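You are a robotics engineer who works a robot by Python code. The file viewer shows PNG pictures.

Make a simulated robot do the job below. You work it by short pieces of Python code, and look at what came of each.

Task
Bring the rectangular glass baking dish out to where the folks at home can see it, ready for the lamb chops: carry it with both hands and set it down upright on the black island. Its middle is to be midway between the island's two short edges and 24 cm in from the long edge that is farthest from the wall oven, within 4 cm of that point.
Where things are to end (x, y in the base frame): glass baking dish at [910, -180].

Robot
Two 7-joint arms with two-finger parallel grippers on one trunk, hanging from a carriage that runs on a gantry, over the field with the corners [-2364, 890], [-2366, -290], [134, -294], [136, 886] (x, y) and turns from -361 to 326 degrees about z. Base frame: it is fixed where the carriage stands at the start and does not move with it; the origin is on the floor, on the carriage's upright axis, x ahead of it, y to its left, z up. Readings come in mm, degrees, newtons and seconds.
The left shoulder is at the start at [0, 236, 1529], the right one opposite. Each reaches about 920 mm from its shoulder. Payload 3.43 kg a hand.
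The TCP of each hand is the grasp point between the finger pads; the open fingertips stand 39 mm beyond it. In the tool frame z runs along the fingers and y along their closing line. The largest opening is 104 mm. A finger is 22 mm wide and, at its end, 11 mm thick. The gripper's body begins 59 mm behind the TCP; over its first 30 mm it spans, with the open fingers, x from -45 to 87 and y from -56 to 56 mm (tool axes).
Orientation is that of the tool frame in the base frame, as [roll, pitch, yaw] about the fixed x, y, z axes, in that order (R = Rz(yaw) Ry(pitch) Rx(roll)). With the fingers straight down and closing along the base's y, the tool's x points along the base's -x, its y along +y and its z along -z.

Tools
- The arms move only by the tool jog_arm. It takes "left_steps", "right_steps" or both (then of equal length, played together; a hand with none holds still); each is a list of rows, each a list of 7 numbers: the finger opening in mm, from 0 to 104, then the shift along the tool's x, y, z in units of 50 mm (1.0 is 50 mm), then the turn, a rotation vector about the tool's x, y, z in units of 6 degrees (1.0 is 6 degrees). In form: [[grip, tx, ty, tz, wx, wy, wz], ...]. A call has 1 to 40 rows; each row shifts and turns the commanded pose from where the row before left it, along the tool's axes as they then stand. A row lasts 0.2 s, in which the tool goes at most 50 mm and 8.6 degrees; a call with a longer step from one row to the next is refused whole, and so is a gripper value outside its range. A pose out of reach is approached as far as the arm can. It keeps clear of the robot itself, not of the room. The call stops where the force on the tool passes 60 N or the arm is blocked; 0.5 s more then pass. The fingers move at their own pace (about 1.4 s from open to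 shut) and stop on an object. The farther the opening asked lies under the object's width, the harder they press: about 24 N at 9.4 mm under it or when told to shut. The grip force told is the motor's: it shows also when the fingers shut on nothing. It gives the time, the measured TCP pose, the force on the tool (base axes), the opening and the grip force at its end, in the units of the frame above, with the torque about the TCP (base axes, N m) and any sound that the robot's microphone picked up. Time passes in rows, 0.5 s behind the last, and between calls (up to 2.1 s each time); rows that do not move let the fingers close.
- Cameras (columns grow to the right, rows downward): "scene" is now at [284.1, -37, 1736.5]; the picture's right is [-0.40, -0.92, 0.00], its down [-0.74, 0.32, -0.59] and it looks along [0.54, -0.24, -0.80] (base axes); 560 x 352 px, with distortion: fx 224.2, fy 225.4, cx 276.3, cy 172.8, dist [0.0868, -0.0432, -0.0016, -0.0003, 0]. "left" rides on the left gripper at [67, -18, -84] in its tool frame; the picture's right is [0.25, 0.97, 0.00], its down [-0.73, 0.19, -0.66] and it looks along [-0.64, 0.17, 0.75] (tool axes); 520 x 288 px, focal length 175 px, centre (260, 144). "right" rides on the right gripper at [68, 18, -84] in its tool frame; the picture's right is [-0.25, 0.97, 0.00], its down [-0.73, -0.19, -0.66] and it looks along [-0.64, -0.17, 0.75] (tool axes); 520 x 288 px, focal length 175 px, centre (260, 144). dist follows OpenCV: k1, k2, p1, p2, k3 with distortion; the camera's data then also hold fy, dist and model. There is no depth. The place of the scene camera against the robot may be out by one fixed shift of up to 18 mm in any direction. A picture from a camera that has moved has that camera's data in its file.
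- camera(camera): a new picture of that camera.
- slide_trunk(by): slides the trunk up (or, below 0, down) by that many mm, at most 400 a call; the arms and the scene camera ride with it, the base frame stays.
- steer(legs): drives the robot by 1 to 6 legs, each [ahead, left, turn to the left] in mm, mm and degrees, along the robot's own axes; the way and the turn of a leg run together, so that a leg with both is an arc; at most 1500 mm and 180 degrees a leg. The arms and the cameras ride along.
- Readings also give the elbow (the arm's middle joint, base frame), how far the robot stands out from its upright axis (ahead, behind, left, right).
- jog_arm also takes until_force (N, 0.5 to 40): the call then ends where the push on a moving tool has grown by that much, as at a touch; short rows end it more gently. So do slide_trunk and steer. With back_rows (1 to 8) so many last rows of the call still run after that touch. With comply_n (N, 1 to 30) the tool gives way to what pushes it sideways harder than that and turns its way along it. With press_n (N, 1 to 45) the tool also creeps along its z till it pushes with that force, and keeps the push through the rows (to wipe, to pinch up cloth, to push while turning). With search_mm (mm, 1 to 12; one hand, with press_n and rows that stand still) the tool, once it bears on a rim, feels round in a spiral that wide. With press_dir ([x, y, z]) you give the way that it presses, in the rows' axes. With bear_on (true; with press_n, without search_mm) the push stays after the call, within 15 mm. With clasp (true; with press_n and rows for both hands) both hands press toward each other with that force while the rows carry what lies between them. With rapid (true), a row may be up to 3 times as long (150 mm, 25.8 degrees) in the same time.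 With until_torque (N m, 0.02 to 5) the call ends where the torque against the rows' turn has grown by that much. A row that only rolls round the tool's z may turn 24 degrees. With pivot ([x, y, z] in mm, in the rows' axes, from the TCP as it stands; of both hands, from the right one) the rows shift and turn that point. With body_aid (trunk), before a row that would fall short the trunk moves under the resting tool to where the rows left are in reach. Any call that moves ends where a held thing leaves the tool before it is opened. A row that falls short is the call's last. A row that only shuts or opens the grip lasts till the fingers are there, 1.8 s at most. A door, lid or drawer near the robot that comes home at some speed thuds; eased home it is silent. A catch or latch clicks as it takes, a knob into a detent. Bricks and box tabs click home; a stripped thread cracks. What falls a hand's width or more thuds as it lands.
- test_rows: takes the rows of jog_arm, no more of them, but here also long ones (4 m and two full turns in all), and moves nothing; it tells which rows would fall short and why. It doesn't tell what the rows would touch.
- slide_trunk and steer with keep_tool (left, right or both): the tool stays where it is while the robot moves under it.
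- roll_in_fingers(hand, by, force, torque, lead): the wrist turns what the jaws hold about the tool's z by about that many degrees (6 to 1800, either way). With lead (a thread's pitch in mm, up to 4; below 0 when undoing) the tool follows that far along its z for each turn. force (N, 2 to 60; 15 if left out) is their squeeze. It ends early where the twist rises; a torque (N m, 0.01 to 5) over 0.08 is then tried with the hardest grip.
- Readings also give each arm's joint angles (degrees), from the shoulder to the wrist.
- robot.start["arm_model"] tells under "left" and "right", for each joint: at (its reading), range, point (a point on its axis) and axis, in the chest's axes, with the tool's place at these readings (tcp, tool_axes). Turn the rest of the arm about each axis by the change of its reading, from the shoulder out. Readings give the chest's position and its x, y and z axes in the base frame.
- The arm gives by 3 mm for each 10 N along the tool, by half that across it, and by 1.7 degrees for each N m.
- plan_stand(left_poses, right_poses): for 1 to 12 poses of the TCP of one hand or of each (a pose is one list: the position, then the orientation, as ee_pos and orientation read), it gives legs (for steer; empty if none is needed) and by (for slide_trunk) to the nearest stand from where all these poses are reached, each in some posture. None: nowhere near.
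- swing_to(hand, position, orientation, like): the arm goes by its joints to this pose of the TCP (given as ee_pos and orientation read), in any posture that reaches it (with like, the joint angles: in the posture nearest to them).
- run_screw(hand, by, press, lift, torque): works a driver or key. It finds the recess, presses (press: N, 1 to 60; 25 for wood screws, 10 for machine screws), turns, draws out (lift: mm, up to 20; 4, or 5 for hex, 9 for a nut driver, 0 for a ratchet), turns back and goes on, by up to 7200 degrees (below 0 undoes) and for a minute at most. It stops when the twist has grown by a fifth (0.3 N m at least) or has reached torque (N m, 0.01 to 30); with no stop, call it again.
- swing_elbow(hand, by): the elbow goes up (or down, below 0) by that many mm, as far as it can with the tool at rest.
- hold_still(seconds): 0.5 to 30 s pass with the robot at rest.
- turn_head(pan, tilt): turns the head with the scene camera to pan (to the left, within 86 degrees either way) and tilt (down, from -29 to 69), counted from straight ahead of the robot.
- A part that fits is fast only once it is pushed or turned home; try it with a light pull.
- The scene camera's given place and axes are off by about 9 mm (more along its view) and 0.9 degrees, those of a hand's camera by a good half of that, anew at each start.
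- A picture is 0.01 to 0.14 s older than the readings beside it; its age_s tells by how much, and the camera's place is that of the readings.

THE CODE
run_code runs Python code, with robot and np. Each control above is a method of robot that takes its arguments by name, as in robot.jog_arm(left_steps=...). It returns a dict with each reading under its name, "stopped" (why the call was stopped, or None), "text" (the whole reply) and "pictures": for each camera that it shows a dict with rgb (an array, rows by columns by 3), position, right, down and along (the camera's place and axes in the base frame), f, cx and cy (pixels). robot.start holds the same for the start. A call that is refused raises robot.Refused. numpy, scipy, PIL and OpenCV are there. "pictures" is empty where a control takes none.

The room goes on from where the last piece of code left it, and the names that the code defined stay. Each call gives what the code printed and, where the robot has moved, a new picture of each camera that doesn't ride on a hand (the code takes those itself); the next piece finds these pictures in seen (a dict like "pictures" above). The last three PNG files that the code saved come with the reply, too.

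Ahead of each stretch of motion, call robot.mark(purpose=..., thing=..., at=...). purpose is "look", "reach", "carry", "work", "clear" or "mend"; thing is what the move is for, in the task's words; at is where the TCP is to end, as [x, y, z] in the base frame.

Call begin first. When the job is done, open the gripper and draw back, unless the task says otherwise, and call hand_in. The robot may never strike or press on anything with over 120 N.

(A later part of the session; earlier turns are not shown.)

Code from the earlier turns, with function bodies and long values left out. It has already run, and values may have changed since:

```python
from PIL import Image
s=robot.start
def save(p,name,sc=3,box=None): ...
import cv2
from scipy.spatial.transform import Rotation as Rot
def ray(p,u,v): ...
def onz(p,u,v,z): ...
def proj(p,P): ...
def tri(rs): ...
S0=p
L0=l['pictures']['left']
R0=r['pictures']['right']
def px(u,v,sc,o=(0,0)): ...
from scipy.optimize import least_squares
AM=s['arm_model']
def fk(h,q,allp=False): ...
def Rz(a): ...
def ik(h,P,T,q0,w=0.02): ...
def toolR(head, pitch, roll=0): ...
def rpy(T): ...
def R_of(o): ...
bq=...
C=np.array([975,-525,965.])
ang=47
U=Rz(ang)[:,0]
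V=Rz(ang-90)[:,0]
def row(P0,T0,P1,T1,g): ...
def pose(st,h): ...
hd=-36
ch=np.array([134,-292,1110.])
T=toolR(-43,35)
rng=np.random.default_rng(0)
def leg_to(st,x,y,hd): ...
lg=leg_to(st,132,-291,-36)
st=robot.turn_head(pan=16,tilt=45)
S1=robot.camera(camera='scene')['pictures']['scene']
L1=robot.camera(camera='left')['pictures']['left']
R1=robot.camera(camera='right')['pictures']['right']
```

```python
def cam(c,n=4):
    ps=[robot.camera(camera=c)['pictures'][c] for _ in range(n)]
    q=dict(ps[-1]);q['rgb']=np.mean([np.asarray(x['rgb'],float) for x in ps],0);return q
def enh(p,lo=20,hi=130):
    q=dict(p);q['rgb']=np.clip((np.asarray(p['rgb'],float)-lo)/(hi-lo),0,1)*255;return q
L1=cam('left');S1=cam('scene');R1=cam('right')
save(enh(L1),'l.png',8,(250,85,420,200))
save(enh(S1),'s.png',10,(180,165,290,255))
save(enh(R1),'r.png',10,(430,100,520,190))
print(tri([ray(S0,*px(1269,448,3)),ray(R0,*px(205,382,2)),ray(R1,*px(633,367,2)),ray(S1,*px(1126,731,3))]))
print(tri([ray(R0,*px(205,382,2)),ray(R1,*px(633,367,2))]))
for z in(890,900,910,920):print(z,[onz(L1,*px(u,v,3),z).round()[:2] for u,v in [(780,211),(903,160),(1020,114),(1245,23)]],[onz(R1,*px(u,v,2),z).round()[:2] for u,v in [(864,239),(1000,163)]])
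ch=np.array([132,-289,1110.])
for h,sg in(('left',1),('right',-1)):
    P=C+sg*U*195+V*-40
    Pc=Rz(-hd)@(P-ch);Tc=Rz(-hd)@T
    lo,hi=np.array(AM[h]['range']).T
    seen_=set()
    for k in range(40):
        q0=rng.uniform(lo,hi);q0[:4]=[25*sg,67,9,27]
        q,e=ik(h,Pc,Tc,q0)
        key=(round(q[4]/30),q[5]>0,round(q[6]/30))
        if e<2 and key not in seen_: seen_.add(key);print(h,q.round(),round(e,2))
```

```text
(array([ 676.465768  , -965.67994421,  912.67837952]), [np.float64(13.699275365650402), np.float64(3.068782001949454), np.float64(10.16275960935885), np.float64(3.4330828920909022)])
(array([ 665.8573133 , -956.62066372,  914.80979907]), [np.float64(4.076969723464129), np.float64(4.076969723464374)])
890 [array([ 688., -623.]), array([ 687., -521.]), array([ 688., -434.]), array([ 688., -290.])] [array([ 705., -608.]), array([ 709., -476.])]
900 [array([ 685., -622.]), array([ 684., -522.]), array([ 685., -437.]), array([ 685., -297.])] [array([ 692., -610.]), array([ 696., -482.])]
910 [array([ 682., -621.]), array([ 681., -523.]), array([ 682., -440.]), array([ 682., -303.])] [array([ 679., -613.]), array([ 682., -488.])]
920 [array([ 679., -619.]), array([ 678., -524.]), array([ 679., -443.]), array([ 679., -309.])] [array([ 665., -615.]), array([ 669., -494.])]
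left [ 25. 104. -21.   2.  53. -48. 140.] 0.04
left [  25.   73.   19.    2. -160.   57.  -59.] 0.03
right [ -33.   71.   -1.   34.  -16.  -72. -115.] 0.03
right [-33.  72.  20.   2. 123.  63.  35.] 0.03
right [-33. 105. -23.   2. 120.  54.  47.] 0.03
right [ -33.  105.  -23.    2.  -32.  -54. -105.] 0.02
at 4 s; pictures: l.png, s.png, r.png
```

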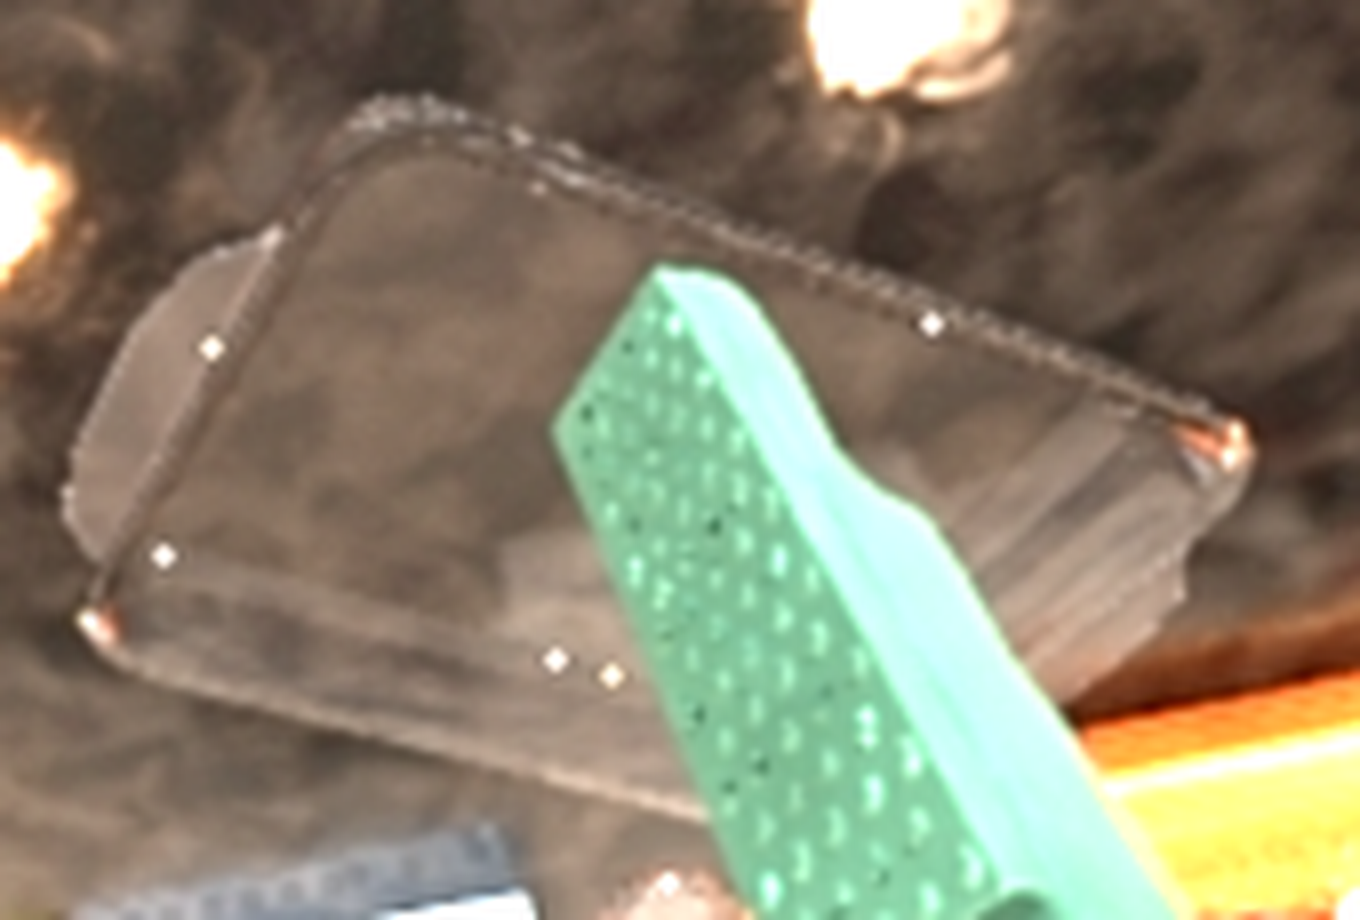

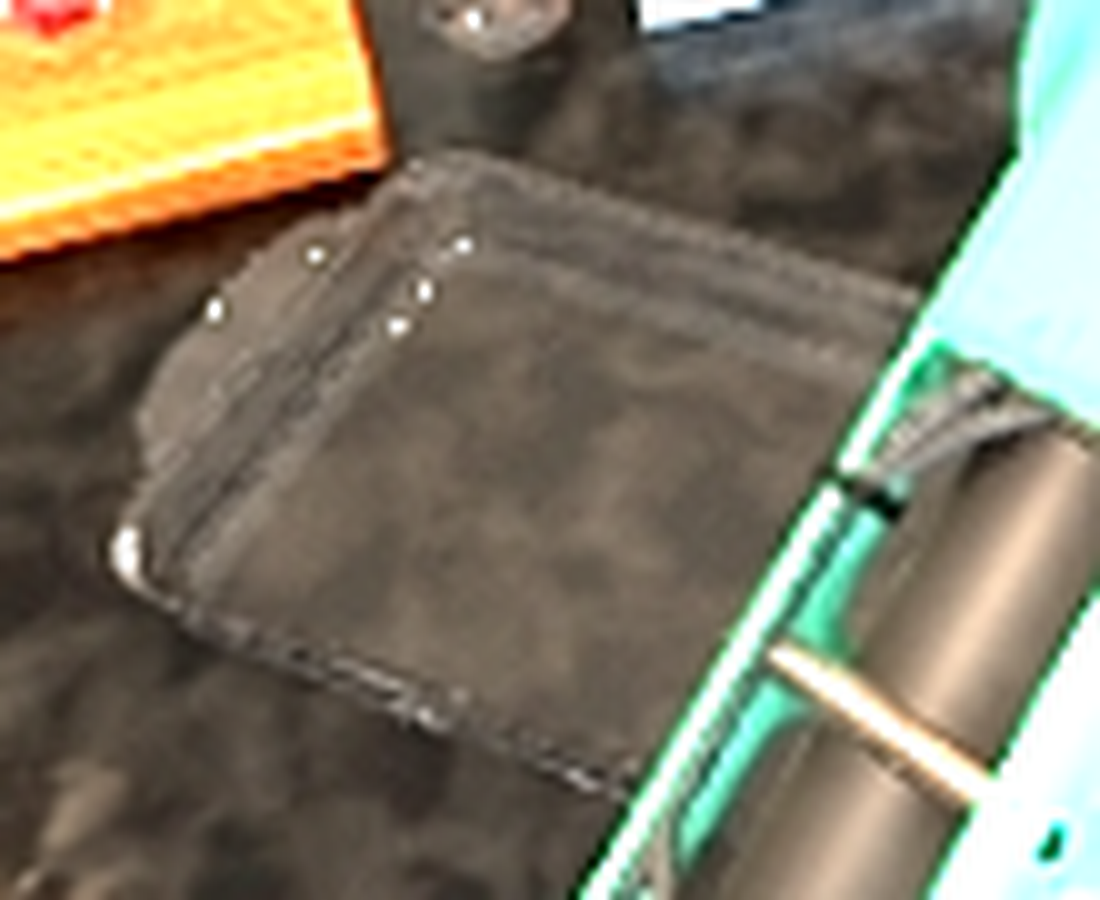

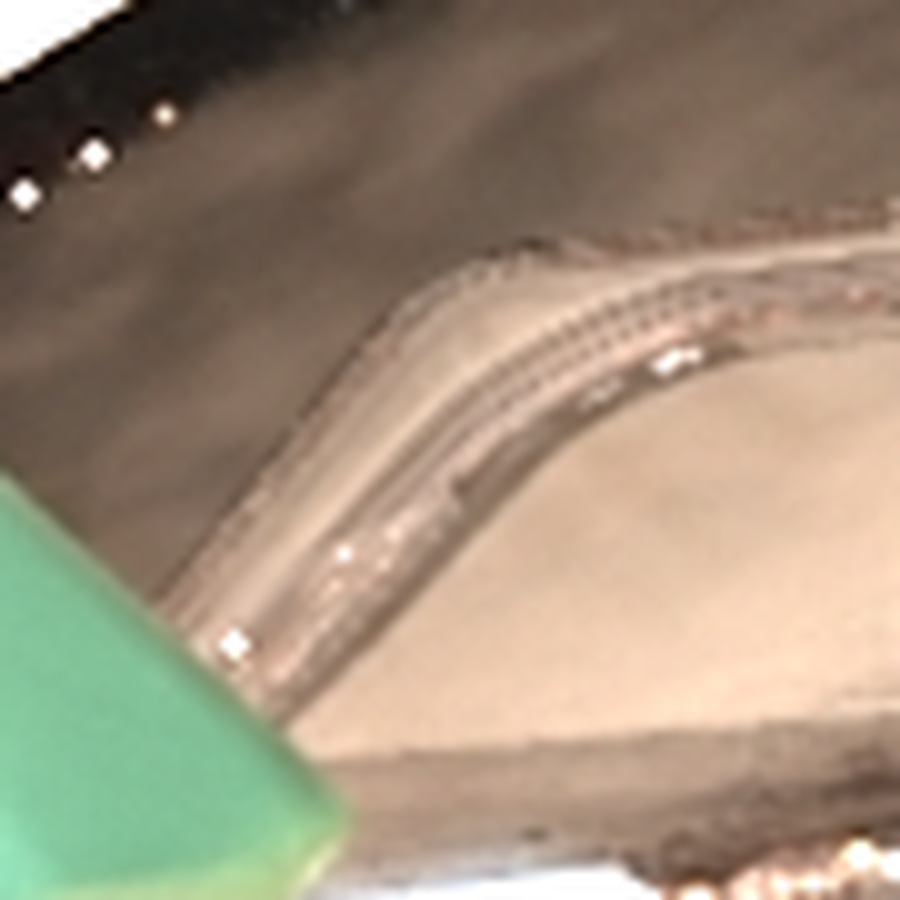

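```python
obs=[]
def add(p,sc,o,side,off,pts,w=1):
    for u,v in pts: obs.append((p,px(u,v,sc,o),side,off,w))
add(L1,8,(250,85),'far',0,[(200,695),(450,757),(690,820)])
add(L1,8,(250,85),'right',0,[(255,275),(190,400),(115,550)])
add(L1,8,(250,85),'near',-6,[(600,215),(800,285),(1000,362)])
add(L1,8,(250,85),'left',0,[(1230,505),(1190,550)])
add(S0,10,(255,95),'far',0,[(400,140),(600,183),(850,235)],.3)
add(S0,10,(255,95),'near',-3,[(300,503),(560,563),(750,607)],.3)
add(S0,10,(255,95),'left',-2,[(255,170),(145,410)],.3)
add(S0,10,(255,95),'right',-2,[(945,380),(905,560)],.3)
add(S1,10,(180,165),'far',0,[(560,178),(750,240),(900,290)],.3)
add(S1,10,(180,165),'left',0,[(165,465),(350,235)],.3)
add(S1,10,(180,165),'near',-3,[(330,660),(590,755)],.3)
add(L0,6,(0,50),'near',-4,[(10,265),(190,372),(400,492),(590,595)])
add(L0,6,(0,50),'far',-3,[(155,677),(370,770)])
add(R1,10,(430,100),'right',-6,[(300,715),(520,490)])
add(R0,6,(90,150),'near',-6,[(850,340),(1000,378)])
def res(x,obs):
    cx,cy,z,a,Lh,Wh=x;U=Rz(a)[:,0];V=Rz(a-90)[:,0];o=[]
    for p,uv,side,off,w in obs:
        d=onz(p,*uv,z)-[cx,cy,z]
        o.append(w*({'far':d@V-Wh,'near':-d@V-Wh,'left':d@U-Lh,'right':-d@U-Lh}[side]-off))
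    return np.array(o)
f=least_squares(res,[975,-525,965,47,184,128],args=(obs,));print(f.x.round(1))
print([(o[2],round(e/o[4])) for o,e in zip(obs,f.fun)])
X=f.x
def uvof(P,X): 
    d=P-X[:3];return np.array([d@Rz(X[3])[:,0],d@Rz(X[3]-90)[:,0],d[2]])
print([uvof(onz(L1,*px(u,v,8,(250,85)),X[2]-2),X)[:2].round() for u,v in [(275,232),(200,258),(165,290),(140,320),(110,365),(85,425),(65,495),(75,540),(105,565),(1187,560),(1182,600),(1130,665),(1080,705)]])
print('board',[onz(S1,*px(u,v,3),912).round() for u,v in [(656,544),(204,656)]],'glass',onz(S1,*px(688,500,3),912).round())
```

```text
[ 962.8 -510.8  968.7   48.7  181.3  125.2]
[('far', -1), ('far', 0), ('far', 3), ('right', 3), ('right', 3), ('right', 2), ('near', 0), ('near', 0), ('near', -2), ('left', -3), ('left', 2), ('far', 28), ('far', 25), ('far', 22), ('near', -7), ('near', -7), ('near', -6), ('left', 3), ('left', 1), ('right', 4), ('right', 2), ('far', 0), ('far', -3), ('far', -5), ('left', 8), ('left', 6), ('near', 9), ('near', 9), ('near', 2), ('near', 0), ('near', 0), ('near', 3), ('far', -3), ('far', -4), ('right', -2), ('right', -6), ('near', -1), ('near', -1)]
[array([-184.,  -80.]), array([-202.,  -64.]), array([-207.,  -49.]), array([-211.,  -36.]), array([-213.,  -16.]), array([-212.,   10.]), array([-208.,   42.]), array([-197.,   62.]), array([-183.,   70.]), array([189., -68.]), array([205., -51.]), array([216., -16.]), array([216.,  10.])]
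board [array([1226., -432.,  912.]), array([1227.,  198.,  912.])] glass [1315. -504.  912.]
at 4 s; pictures: none, as the robot has not moved
```

```python
P0,T0=pose(st,'left')
def tool_on_y(p,u,v,y):
    o,d=ray(p,u,v);o=T0.T@(o-P0);d=T0.T@d;return (o+d*(y-o[1])/d[1]).round()
print('pad',[tool_on_y(L1,*px(u,v,3),52) for u,v in [(997,355),(958,416),(1055,648),(1130,590)]])
C=np.array([963,-511,968.]);ang=48.7;U=Rz(ang)[:,0];V=Rz(ang-90)[:,0];Z=np.array([0,0,1.])
TG=toolR(ang-90,35)
def chest(st): return np.array(st['chest position']),Rz(np.degrees(np.arctan2(st['chest axes'][0][1],st['chest axes'][0][0])))
cp,cR=chest(st)
SG={'left':1,'right':-1}
pre={h:C+SG[h]*U*194+V*-80+Z*140 for h in SG}
seed={'left':[25,50,5,35,50,-55,145],'right':[-33,50,5,35,123,60,30]}
qpre={}
for h in SG:
    q,e=ik(h,cR.T@(pre[h]-cp),cR.T@TG,np.array(seed[h],float));qpre[h]=q;print(h,'pre',q.round(),round(e,1))
    for dz in np.linspace(0,-390,9)[1:]:
        q,e=ik(h,cR.T@(pre[h]-cp-Z*dz),cR.T@TG,q)
    print(' low',q.round(),round(e,1))
    cl=cp-Z*390
    G=C+SG[h]*U*194+V*-22+Z*8
    for t in np.linspace(0,1,6)[1:]:
        q,e=ik(h,cR.T@(pre[h]+(G-pre[h])*t-cl),cR.T@TG,q)
    pts=fk(h,q,True)[2];print(' grasp',q.round(),round(e,1),np.linalg.norm(pts[5]-pts[1]).round())
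    for t in np.linspace(0,1,6):
        a=ang+(90-ang)*t;c=C+(np.array([915,-175,968])-C)*t+Z*60
        G=c+SG[h]*Rz(a)[:,0]*194+Rz(a-90)[:,0]*-22+Z*8
        R_=Rz(-36*(1-t));c2=cl+np.array([-50,115,0])*t
        q,e=ik(h,R_.T@(G-c2),R_.T@toolR(a-90,35),q)
    print(' end',q.round(),round(e,1))
```

```text
pad [array([13., 52., 27.]), array([-8., 52., 28.]), array([ -7.,  52., -38.]), array([ 13.,  52., -38.])]
left pre [ 27.  55.  -6.  27.  59. -42. 128.] 0.0
 low [ 27.  51.  47.  18.  51. -81. 172.] 0.0
 grasp [ 25.  62.  22.  14.  47. -60. 157.] 0.0 686.0
 end [  2.  43.  57.   2.  31. -49. 172.] 79.3
right pre [-35.  65. -13.  19. 111.  45.  65.] 7.6
 low [-35.  62.  17.  43. 120.  91.   8.] 0.0
 grasp [-32.  70.   1.  29. 125.  68.  27.] 0.0 696.0
 end [ -4.  51.  17.  51. 155.  76. -18.] 0.0
at 4 s; pictures: none, as the robot has not moved
```

```python
DZ=370
pre={h:C+SG[h]*U*194+V*-28+Z*(8+DZ) for h in SG}
seed={'left':[25,65,5,30,50,-55,150],'right':[-33,68,0,30,123,65,30]}
def rows_from(path,g):
    return [row(*path[i],*path[i+1],g[i] if hasattr(g,'__len__') else g) for i in range(len(path)-1)]
def mx(rs):
    a=np.array(rs);return np.linalg.norm(a[:,1:4],axis=1).max()*50,np.linalg.norm(a[:,4:],axis=1).max()*6
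def prof(n,k=3):
    w=np.minimum(np.minimum(np.arange(1,n+1),np.arange(n,0,-1)),k).astype(float);return np.r_[0,np.cumsum(w)/w.sum()]
N=30;RW={}
for h in SG:
    q1,e=ik(h,cR.T@(pre[h]-cp),cR.T@TG,np.array(seed[h],float));qpre[h]=q1;print(h,q1.round(),round(e,1))
    q0=np.array(st[h+'_joint angles']);P0,T0=pose(st,h)
    a,b=fk(h,q0);dP=P0-(cR@a+cp);dR=Rot.from_matrix(T0@(cR@b).T).as_rotvec()
    path=[]
    for t in prof(N):
        a,b=fk(h,q0+(q1-q0)*t);path.append((cR@a+cp+dP*(1-t),Rot.from_rotvec(dR*(1-t)).as_matrix()@Rot.from_matrix(cR@b).as_matrix()))
    print([(cR.T@(x[0]-cp)).round().tolist() for x in path[::4]])
    RW[h]=rows_from(path,np.r_[[104]*20,[80]*10]);print(mx(RW[h]))
print(robot.test_rows(left_steps=RW['left'],right_steps=RW['right'])['text'])
```

```text
left [ 25.  60.  10.  33.  48. -65. 161.] 0.0
[[573.0, 39.0, -278.0], [641.0, 167.0, -257.0], [708.0, 312.0, -175.0], [759.0, 396.0, -70.0], [805.0, 422.0, 4.0], [844.0, 421.0, 10.0], [857.0, 434.0, -55.0], [814.0, 486.0, -157.0]]
(np.float64(49.13008346693941), np.float64(8.673090394622745))
right [-32.  67.   2.  32. 125.  68.  27.] 0.0
[[365.0, -307.0, -340.0], [412.0, -306.0, -354.0], [484.0, -291.0, -360.0], [561.0, -255.0, -351.0], [634.0, -197.0, -329.0], [697.0, -117.0, -295.0], [740.0, -20.0, -250.0], [757.0, 90.0, -197.0]]
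(np.float64(31.380369127954204), np.float64(6.439658408862121))
every row is in reach
at 4 s; pictures: scene
```

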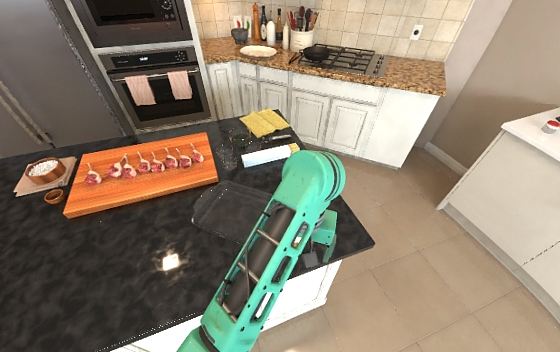

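```python
N=32
for h in SG:
    q1=qpre[h];q0=np.array(st[h+'_joint angles']);P0,T0=pose(st,h)
    a,b=fk(h,q0);dP=P0-(cR@a+cp);dR=Rot.from_matrix(T0@(cR@b).T).as_rotvec()
    path=[]
    for t in prof(N):
        a,b=fk(h,q0+(q1-q0)*t);path.append((cR@a+cp+dP*(1-t),Rot.from_rotvec(dR*(1-t)).as_matrix()@Rot.from_matrix(cR@b).as_matrix()))
    RW[h]=rows_from(path,np.r_[[104]*20,[80]*12]);print(mx(RW[h]))
tt=robot.test_rows(left_steps=RW['left'],right_steps=RW['right'])['text'];print(tt)
if 'every row' in tt:
    robot.mark(purpose='reach',thing='glass baking dish',at=[float(v) for v in pre['left']])
    st=robot.jog_arm(left_steps=RW['left'],right_steps=RW['right']);print(st['text']);print(pre,rpy(TG))
    L2=cam('left');R2=cam('right');S2=cam('scene')
    save(S2,'scene.png',3);save(enh(L2,0,200),'l.png',3);save(enh(R2,0,200),'r.png',3)
```

```text
(np.float64(45.90598622665579), np.float64(8.099060769657392))
(np.float64(29.322196720106003), np.float64(6.0102319533172555))
every row is in reach
clock: 11.4
left_ee_pos: [1071.2, -345.8, 1345.2]
left_orientation: [180.0, -55.1, -41.3]
left_force: [0.7, 0.3, 0.1]
left_moment: [0.01, 0.01, 0.02]
left_grip_width: 80.0
left_grip_force: 0.1
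left_joint angles: [24.9, 57.5, 23.4, 16.7, 47.9, -59.9, 156.5]
left_elbow: [570.2, -158.2, 1456.2]
right_ee_pos: [813.1, -637.0, 1346.5]
right_orientation: [-179.7, -54.9, -41.5]
right_force: [0.0, -0.1, 1.0]
right_moment: [-0.03, 0.01, -0.02]
right_grip_width: 80.1
right_grip_force: 0.0
right_joint angles: [-32.5, 63.8, 12.7, 20.6, 124.9, 64.6, 30.2]
right_elbow: [302.1, -497.8, 1460.4]
left joints allow a turn about the tool's z of: [330.0, -20.0]
right joints allow a turn about the tool's z of: [140.0, -210.0]
trunk travel left (down, up): [-542.0, 98.0]
robot x, y, heading: [132.3, -292.7, -35.9]
stands out: [831.0, 98.0, 583.0, 334.0]
chest position: [131.3, -289.2, 1532.0]
chest axes: [[0.8086, -0.5883, 0.0], [0.5883, 0.8086, 0.0], [0.0, 0.0, 1.0]]
head pan, tilt: [16.0, 45.0]
{'left': array([1070.00492785, -346.7747114 , 1346.        ]), 'right': array([ 813.92428068, -638.2651952 , 1346.        ])} [180.  -55.  -41.3]
at 11 s; pictures: scene, scene.png, l.png, r.png
```

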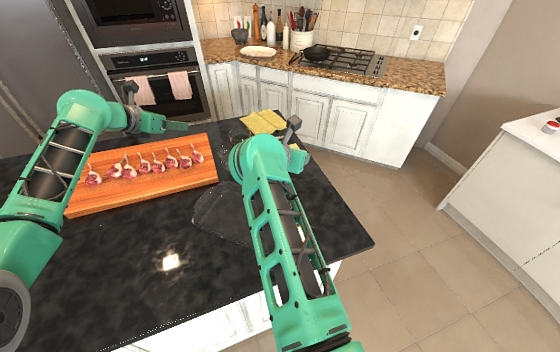

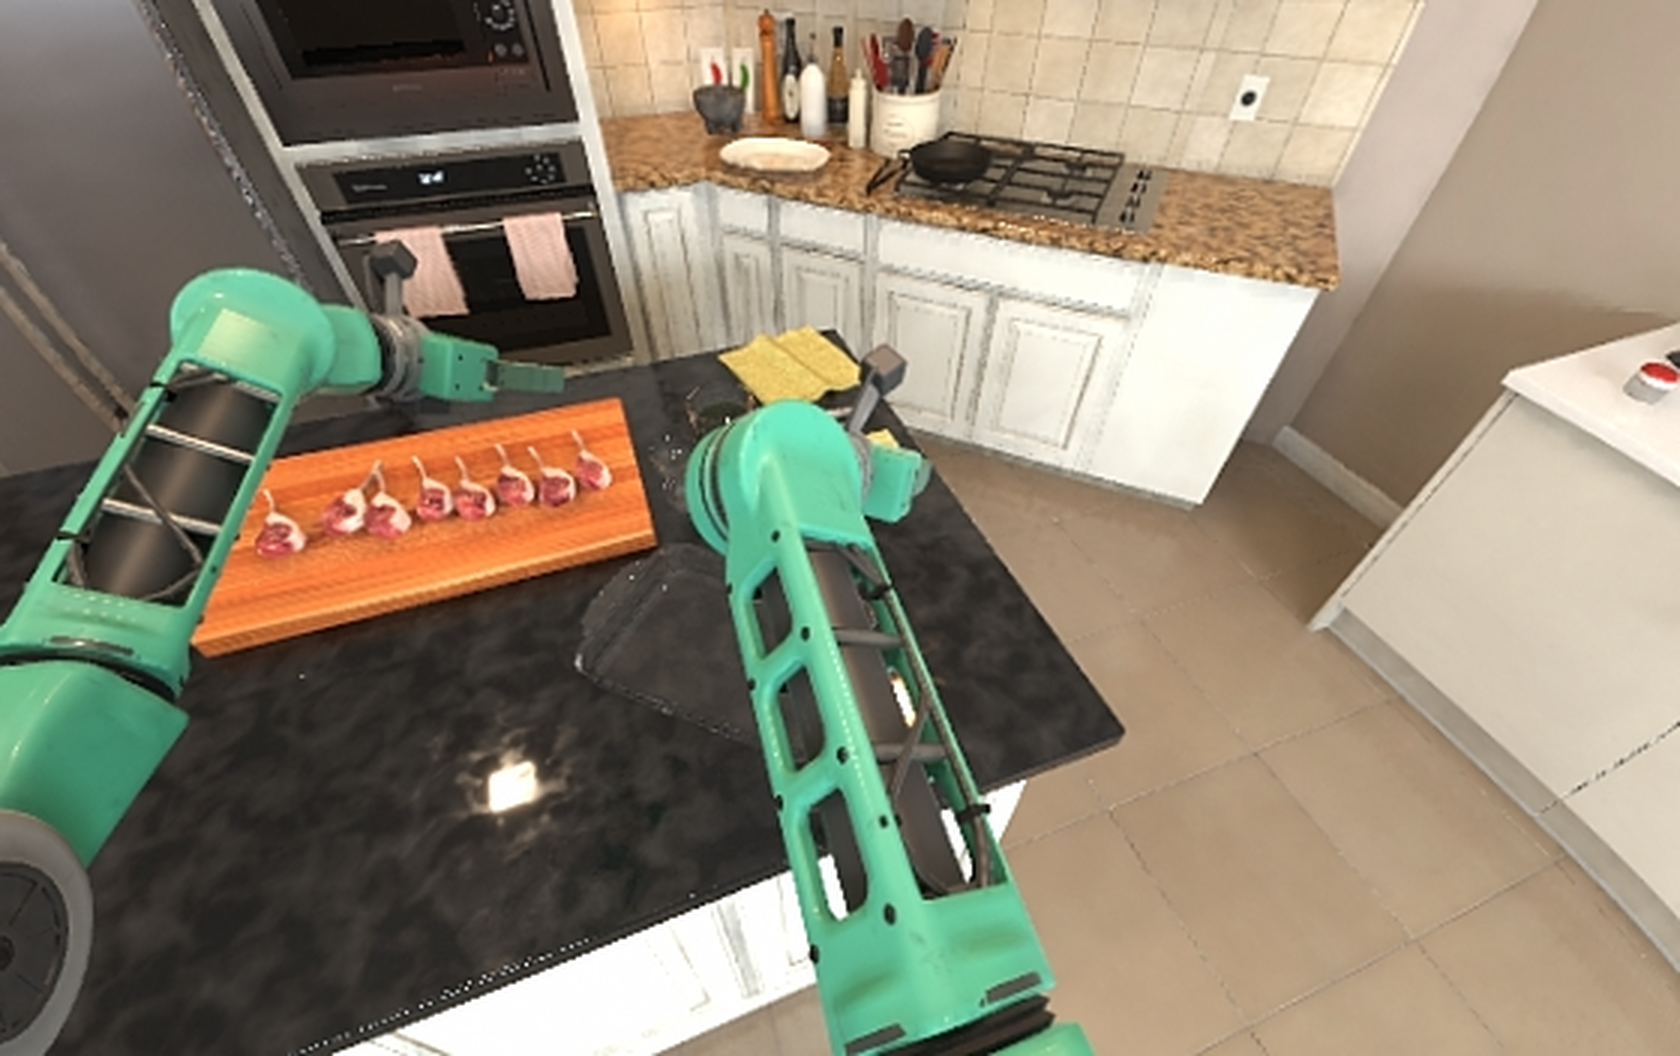

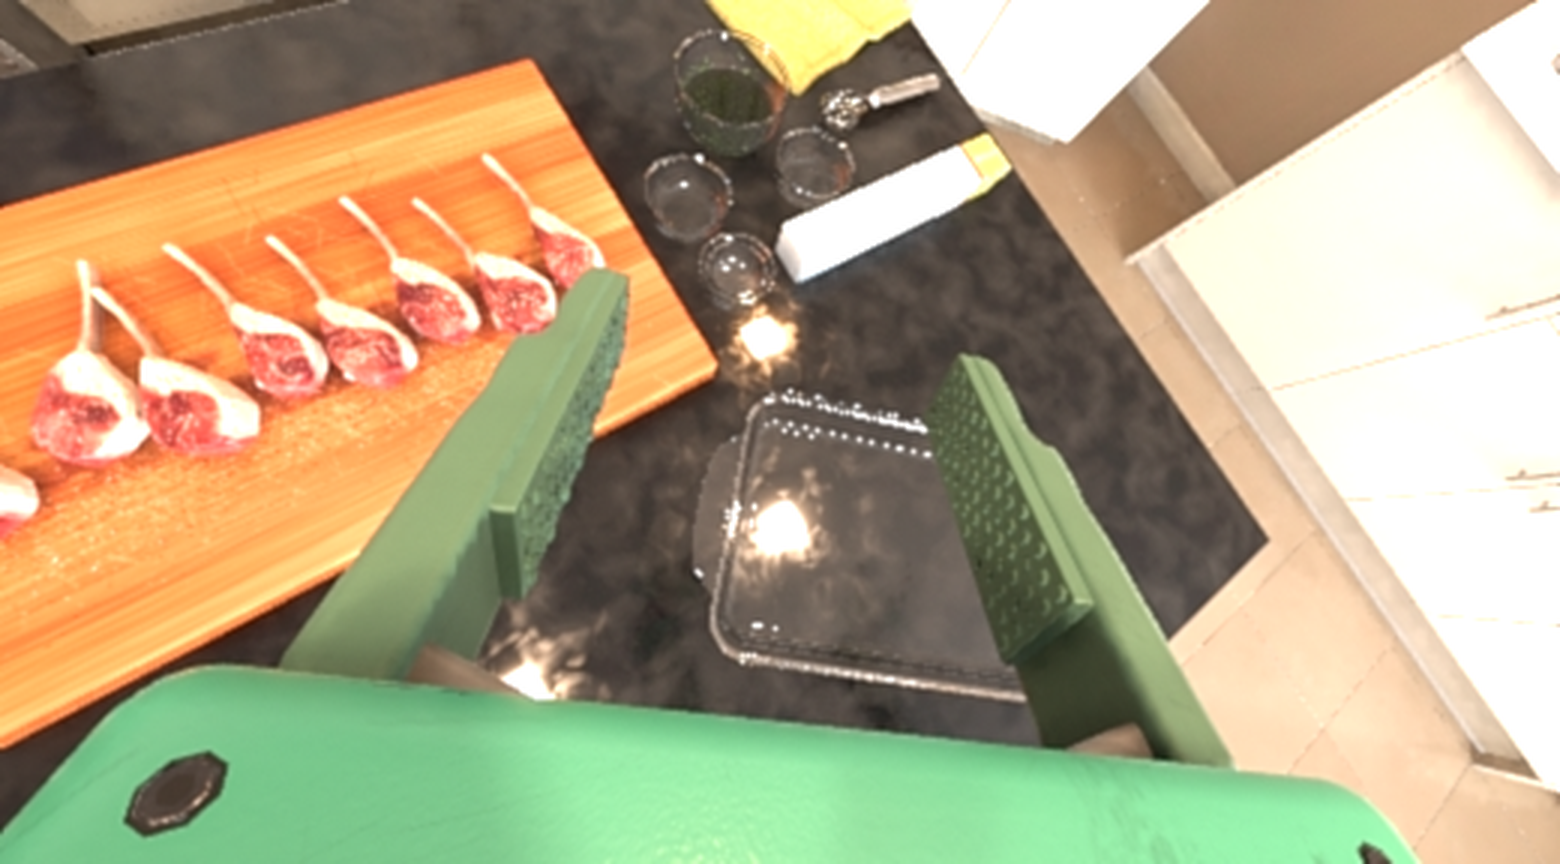

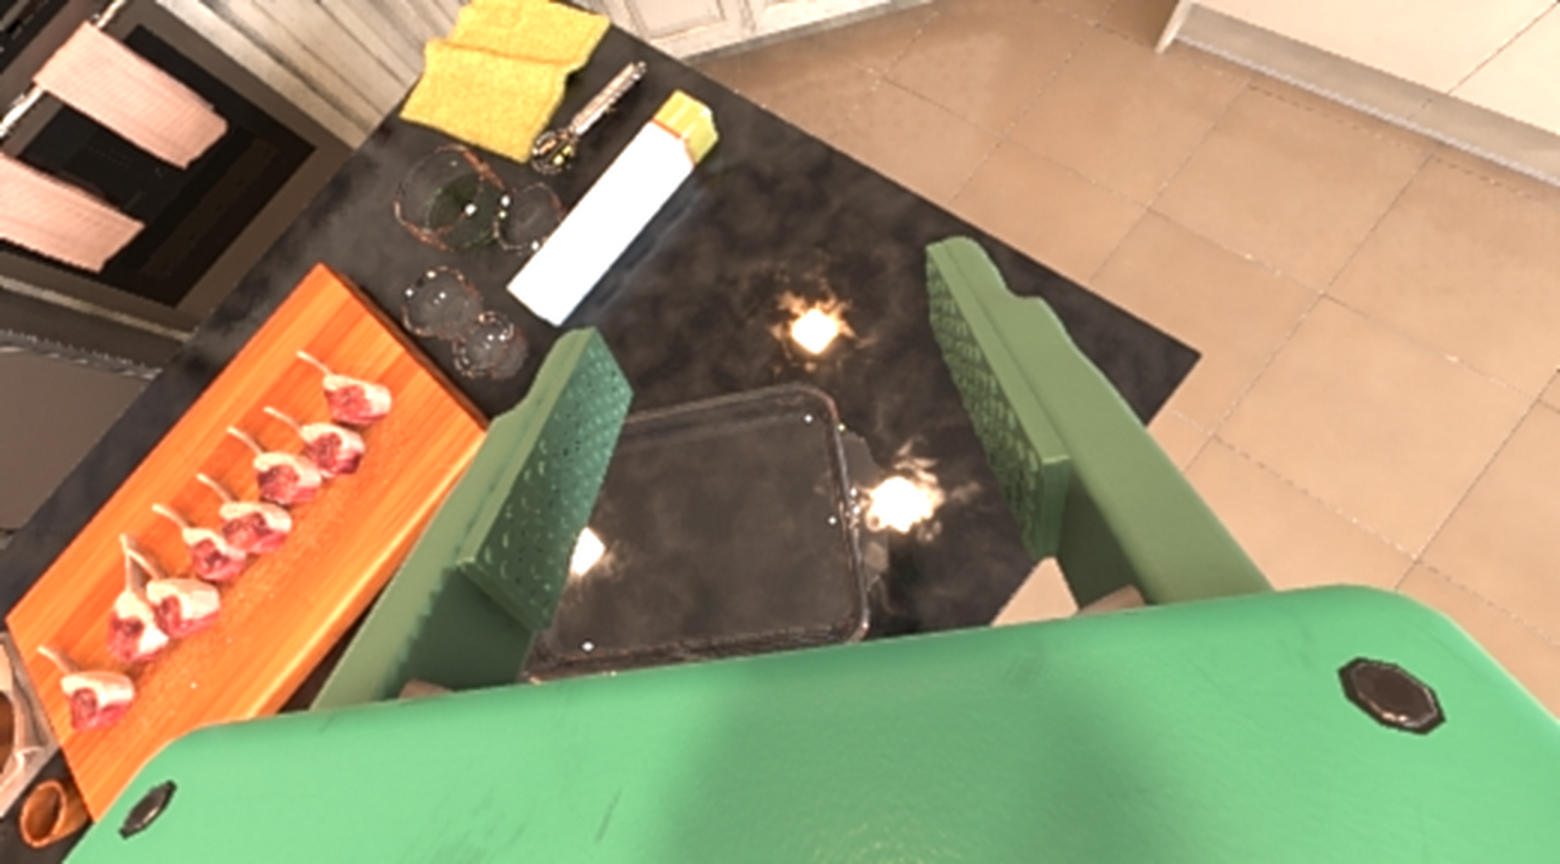

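```python
robot.mark(purpose='reach',thing='glass baking dish',at=[1070.,-347.,976.])
st=robot.slide_trunk(by=-295);print(st['text'])
L3=cam('left');R3=cam('right');S3=cam('scene')
def ortho(p,X,z,ur,vr,sc=3,lo=10,hi=170):
    U=Rz(X[3])[:,0];V=Rz(X[3]-90)[:,0]
    us=np.arange(ur[1],ur[0],-1/sc);vs=np.arange(vr[1],vr[0],-1/sc)
    uu,vv=np.meshgrid(us,vs)
    P=np.array([X[0],X[1],z])+uu[...,None]*U+vv[...,None]*V
    m=proj(p,P.reshape(-1,3)).reshape(*uu.shape,2).astype(np.float32)
    im=np.clip(cv2.remap(enh(p,lo,hi)['rgb'].astype(np.float32),m[...,0],m[...,1],cv2.INTER_CUBIC),0,255).astype(np.uint8).copy()
    for u in range(int(np.ceil(ur[0]/25))*25,ur[1]+1,25):
        for v in range(int(np.ceil(vr[0]/25))*25,vr[1]+1,25):
            cv2.circle(im,(int((ur[1]-u)*sc),int((vr[1]-v)*sc)),2,(255,0,0) if v else (255,255,0),-1)
        cv2.putText(im,str(u),(int((ur[1]-u)*sc)-15,14),0,.45,(0,255,255),1)
    return im
X=np.array([963,-511,968,48.7,181,125.])
Image.fromarray(np.hstack([ortho(L2,X,968,(75,275),(-160,160)),ortho(L3,X,968,(75,275),(-160,160))])).save('l.png')
Image.fromarray(np.hstack([ortho(R2,X,968,(-275,-75),(-160,160)),ortho(R3,X,968,(-275,-75),(-160,160))])).save('r.png')
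save(S3,'scene.png',3)
```

```text
clock: 19.2
left_ee_pos: [1071.7, -345.9, 1052.2]
left_orientation: [179.9, -55.1, -41.3]
left_force: [0.2, 0.2, 1.4]
left_moment: [-0.02, -0.05, 0.03]
left_grip_width: 80.0
left_grip_force: 0.0
left_joint angles: [24.8, 57.8, 21.8, 18.0, 47.9, -59.9, 156.4]
left_elbow: [568.7, -157.7, 1163.1]
right_ee_pos: [815.1, -637.2, 1051.0]
right_orientation: [-179.8, -55.0, -41.4]
right_force: [-0.5, 0.0, -0.5]
right_moment: [0.0, 0.01, -0.02]
right_grip_width: 80.1
right_grip_force: 0.1
right_joint angles: [-32.6, 64.2, 12.0, 20.6, 124.8, 64.3, 30.6]
right_elbow: [306.4, -497.0, 1166.7]
trunk travel left (down, up): [-247.0, 393.0]
robot x, y, heading: [132.3, -292.7, -35.9]
stands out: [832.0, 98.0, 583.0, 334.0]
chest position: [133.0, -288.7, 1240.9]
chest axes: [[0.8086, -0.5883, 0.0], [0.5883, 0.8086, 0.0], [0.0, 0.0, 1.0]]
head pan, tilt: [16.0, 45.0]
at 19 s; pictures: scene, l.png, r.png, scene.png
```

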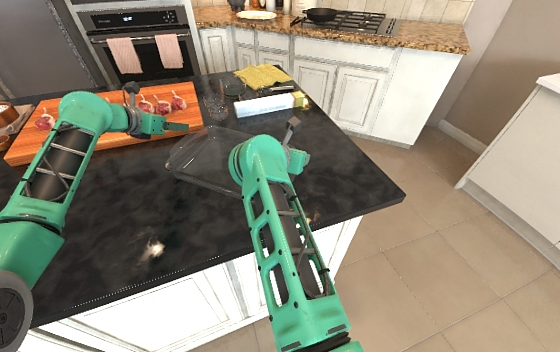

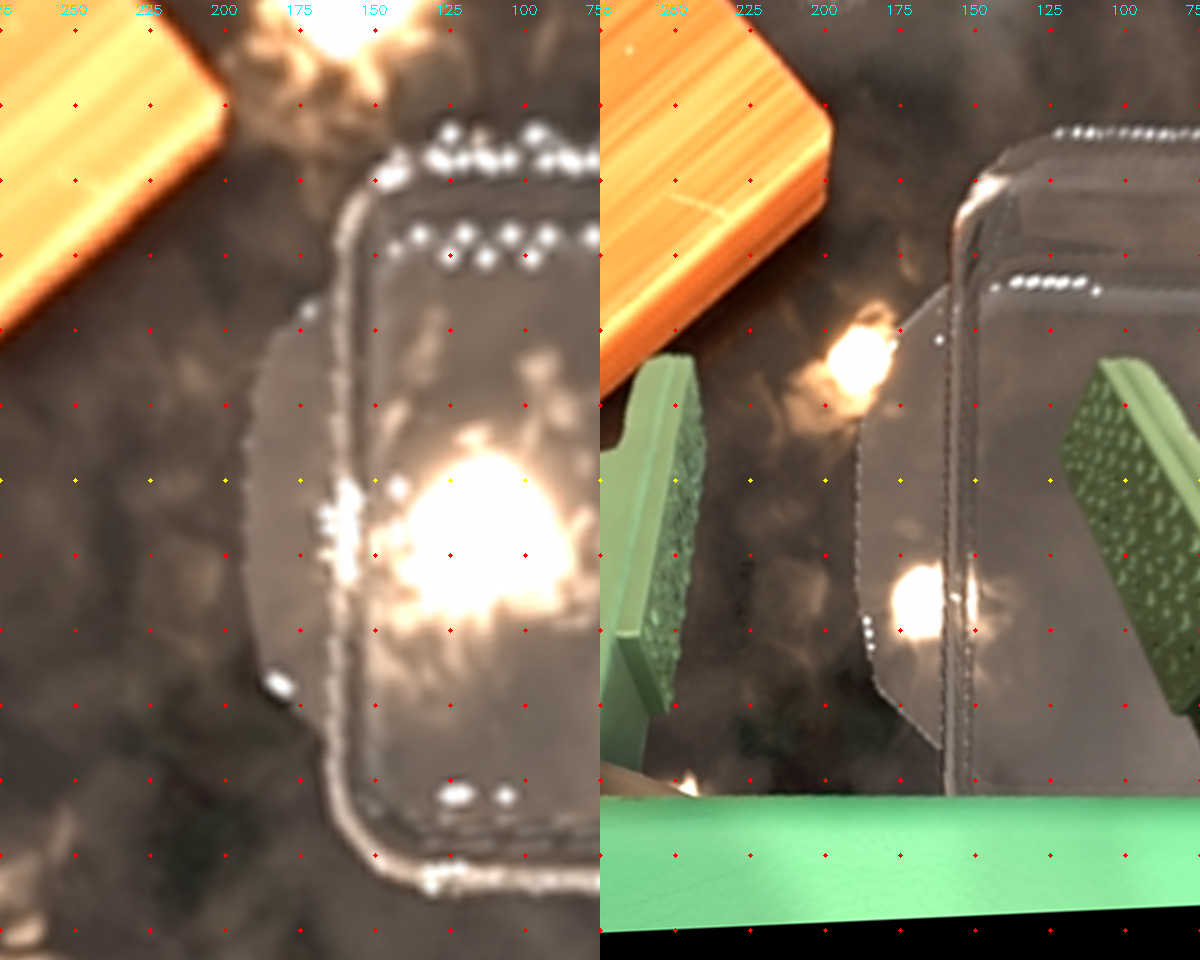

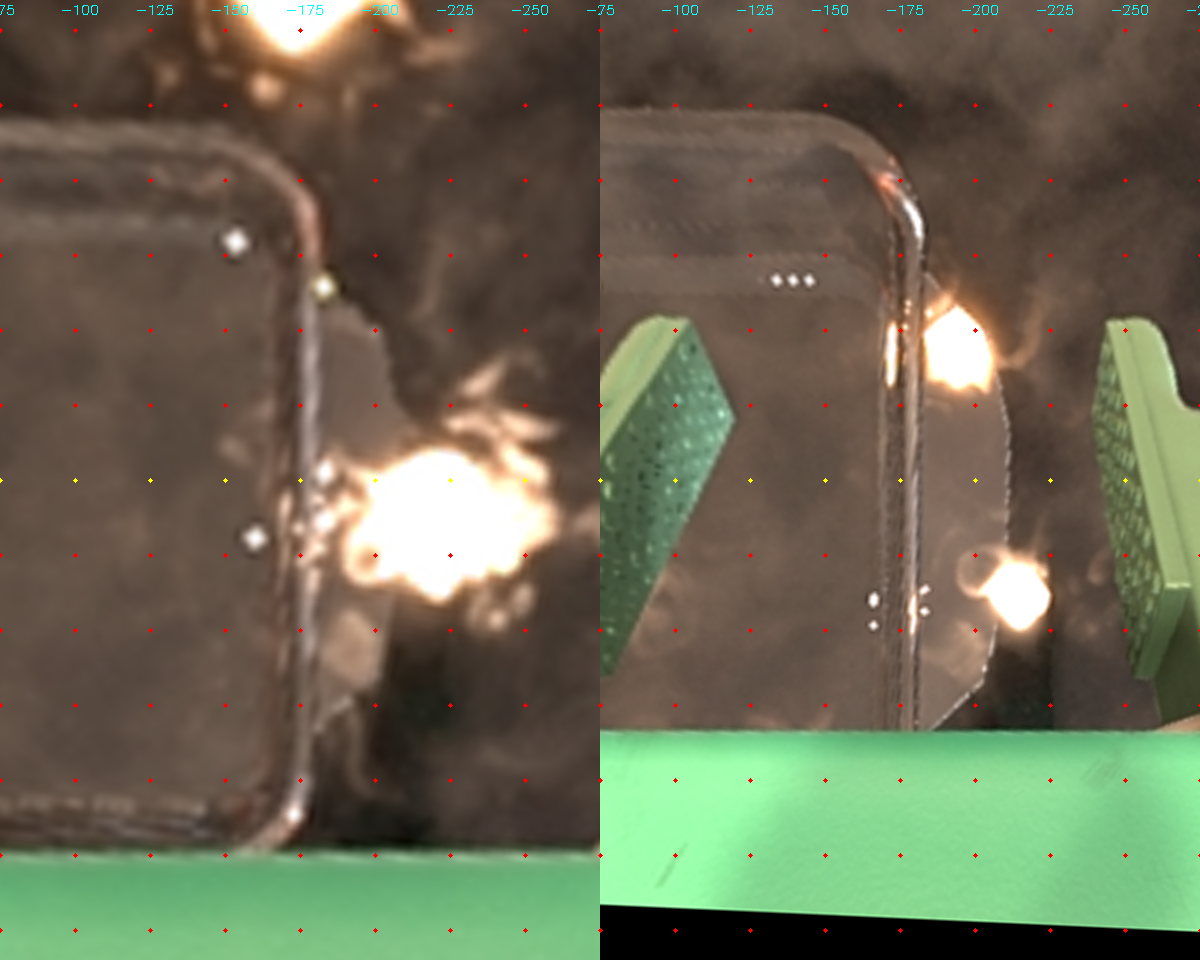

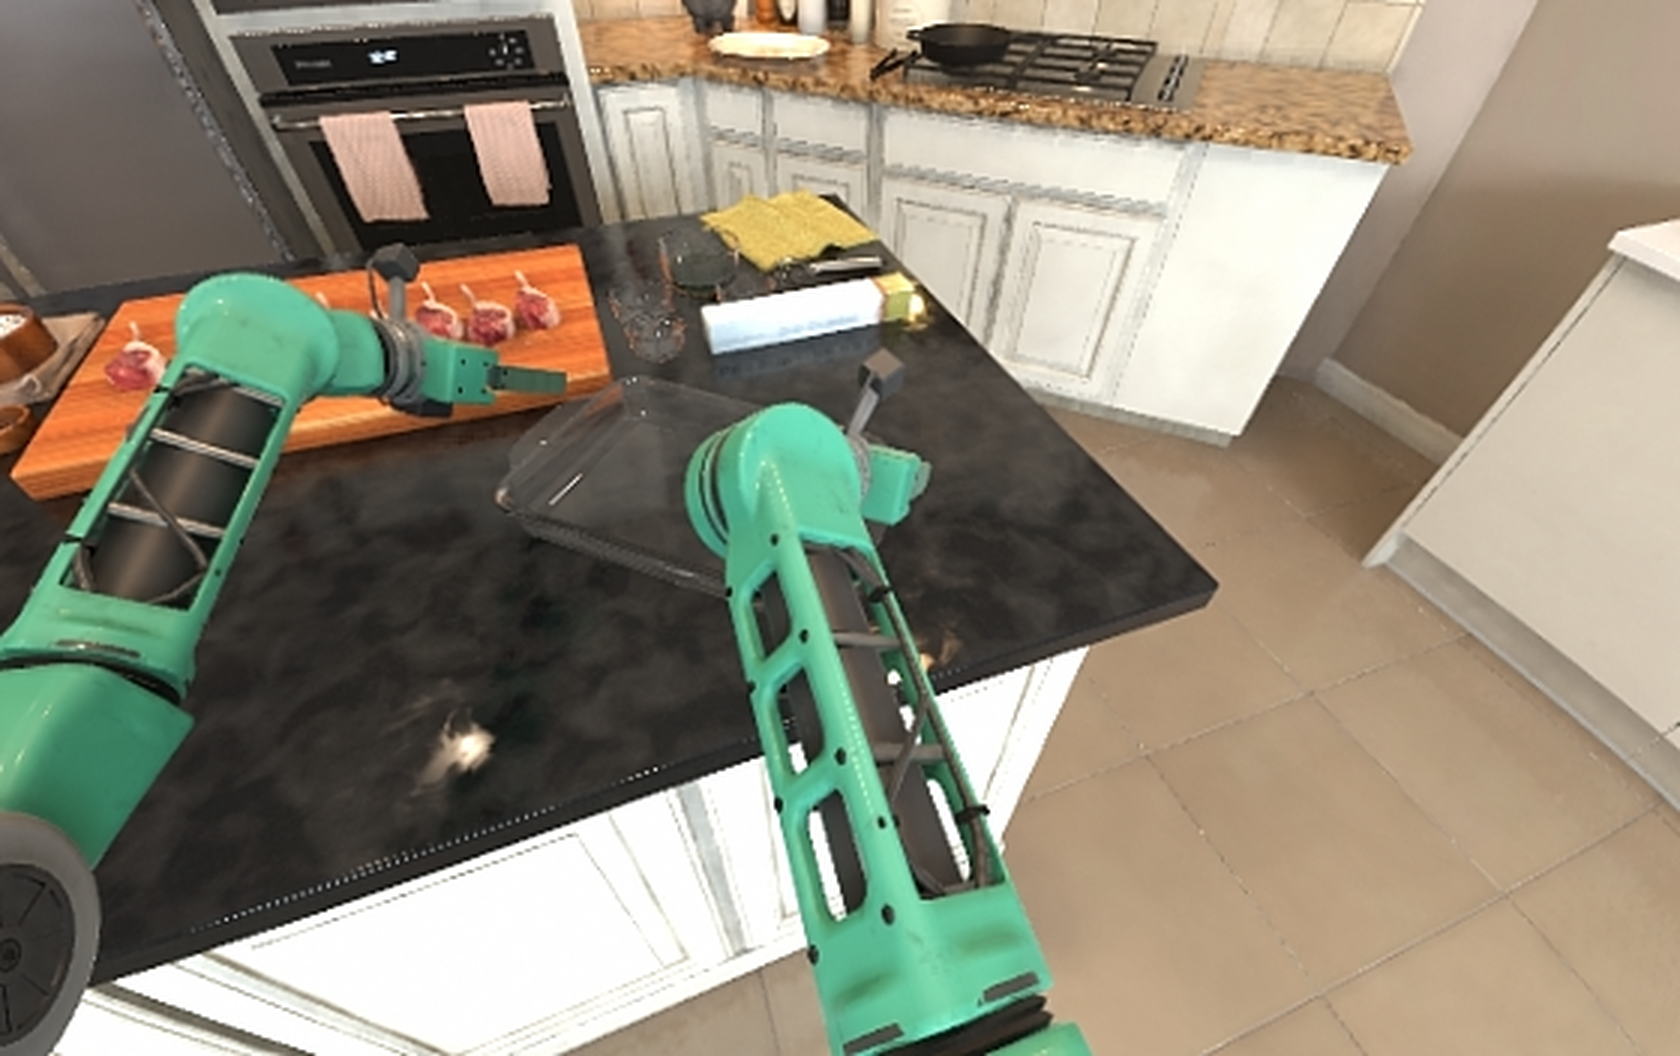

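```python
save(enh(L3,10,200),'l.png',4,(100,40,440,288));save(enh(R3,10,200),'r.png',4,(80,40,420,288))
a=Image.fromarray(enh(L2,10,200)['rgb'].astype(np.uint8)).crop((220,110,290,235)).resize((560,1000),Image.LANCZOS)
b=Image.fromarray(enh(R2,10,170)['rgb'].astype(np.uint8)).crop((240,110,310,235)).resize((560,1000),Image.LANCZOS)
Image.fromarray(np.hstack([a,b])).save('hi.png')
for q in(L2,L3,R2,R3):print(q['position'],uvof(np.array(q['position']),X).round(1))
```

```text
[1059.4 -314.  1450.8] [211.6 -57.6 482.8]
[1059.3 -314.  1154.5] [211.6 -57.7 186.5]
[ 781.3 -631.3 1448.6] [-210.3  -57.1  480.6]
[ 781.  -631.2 1154.4] [-210.4  -57.4  186.4]
at 19 s; pictures: l.png, r.png, hi.png
```

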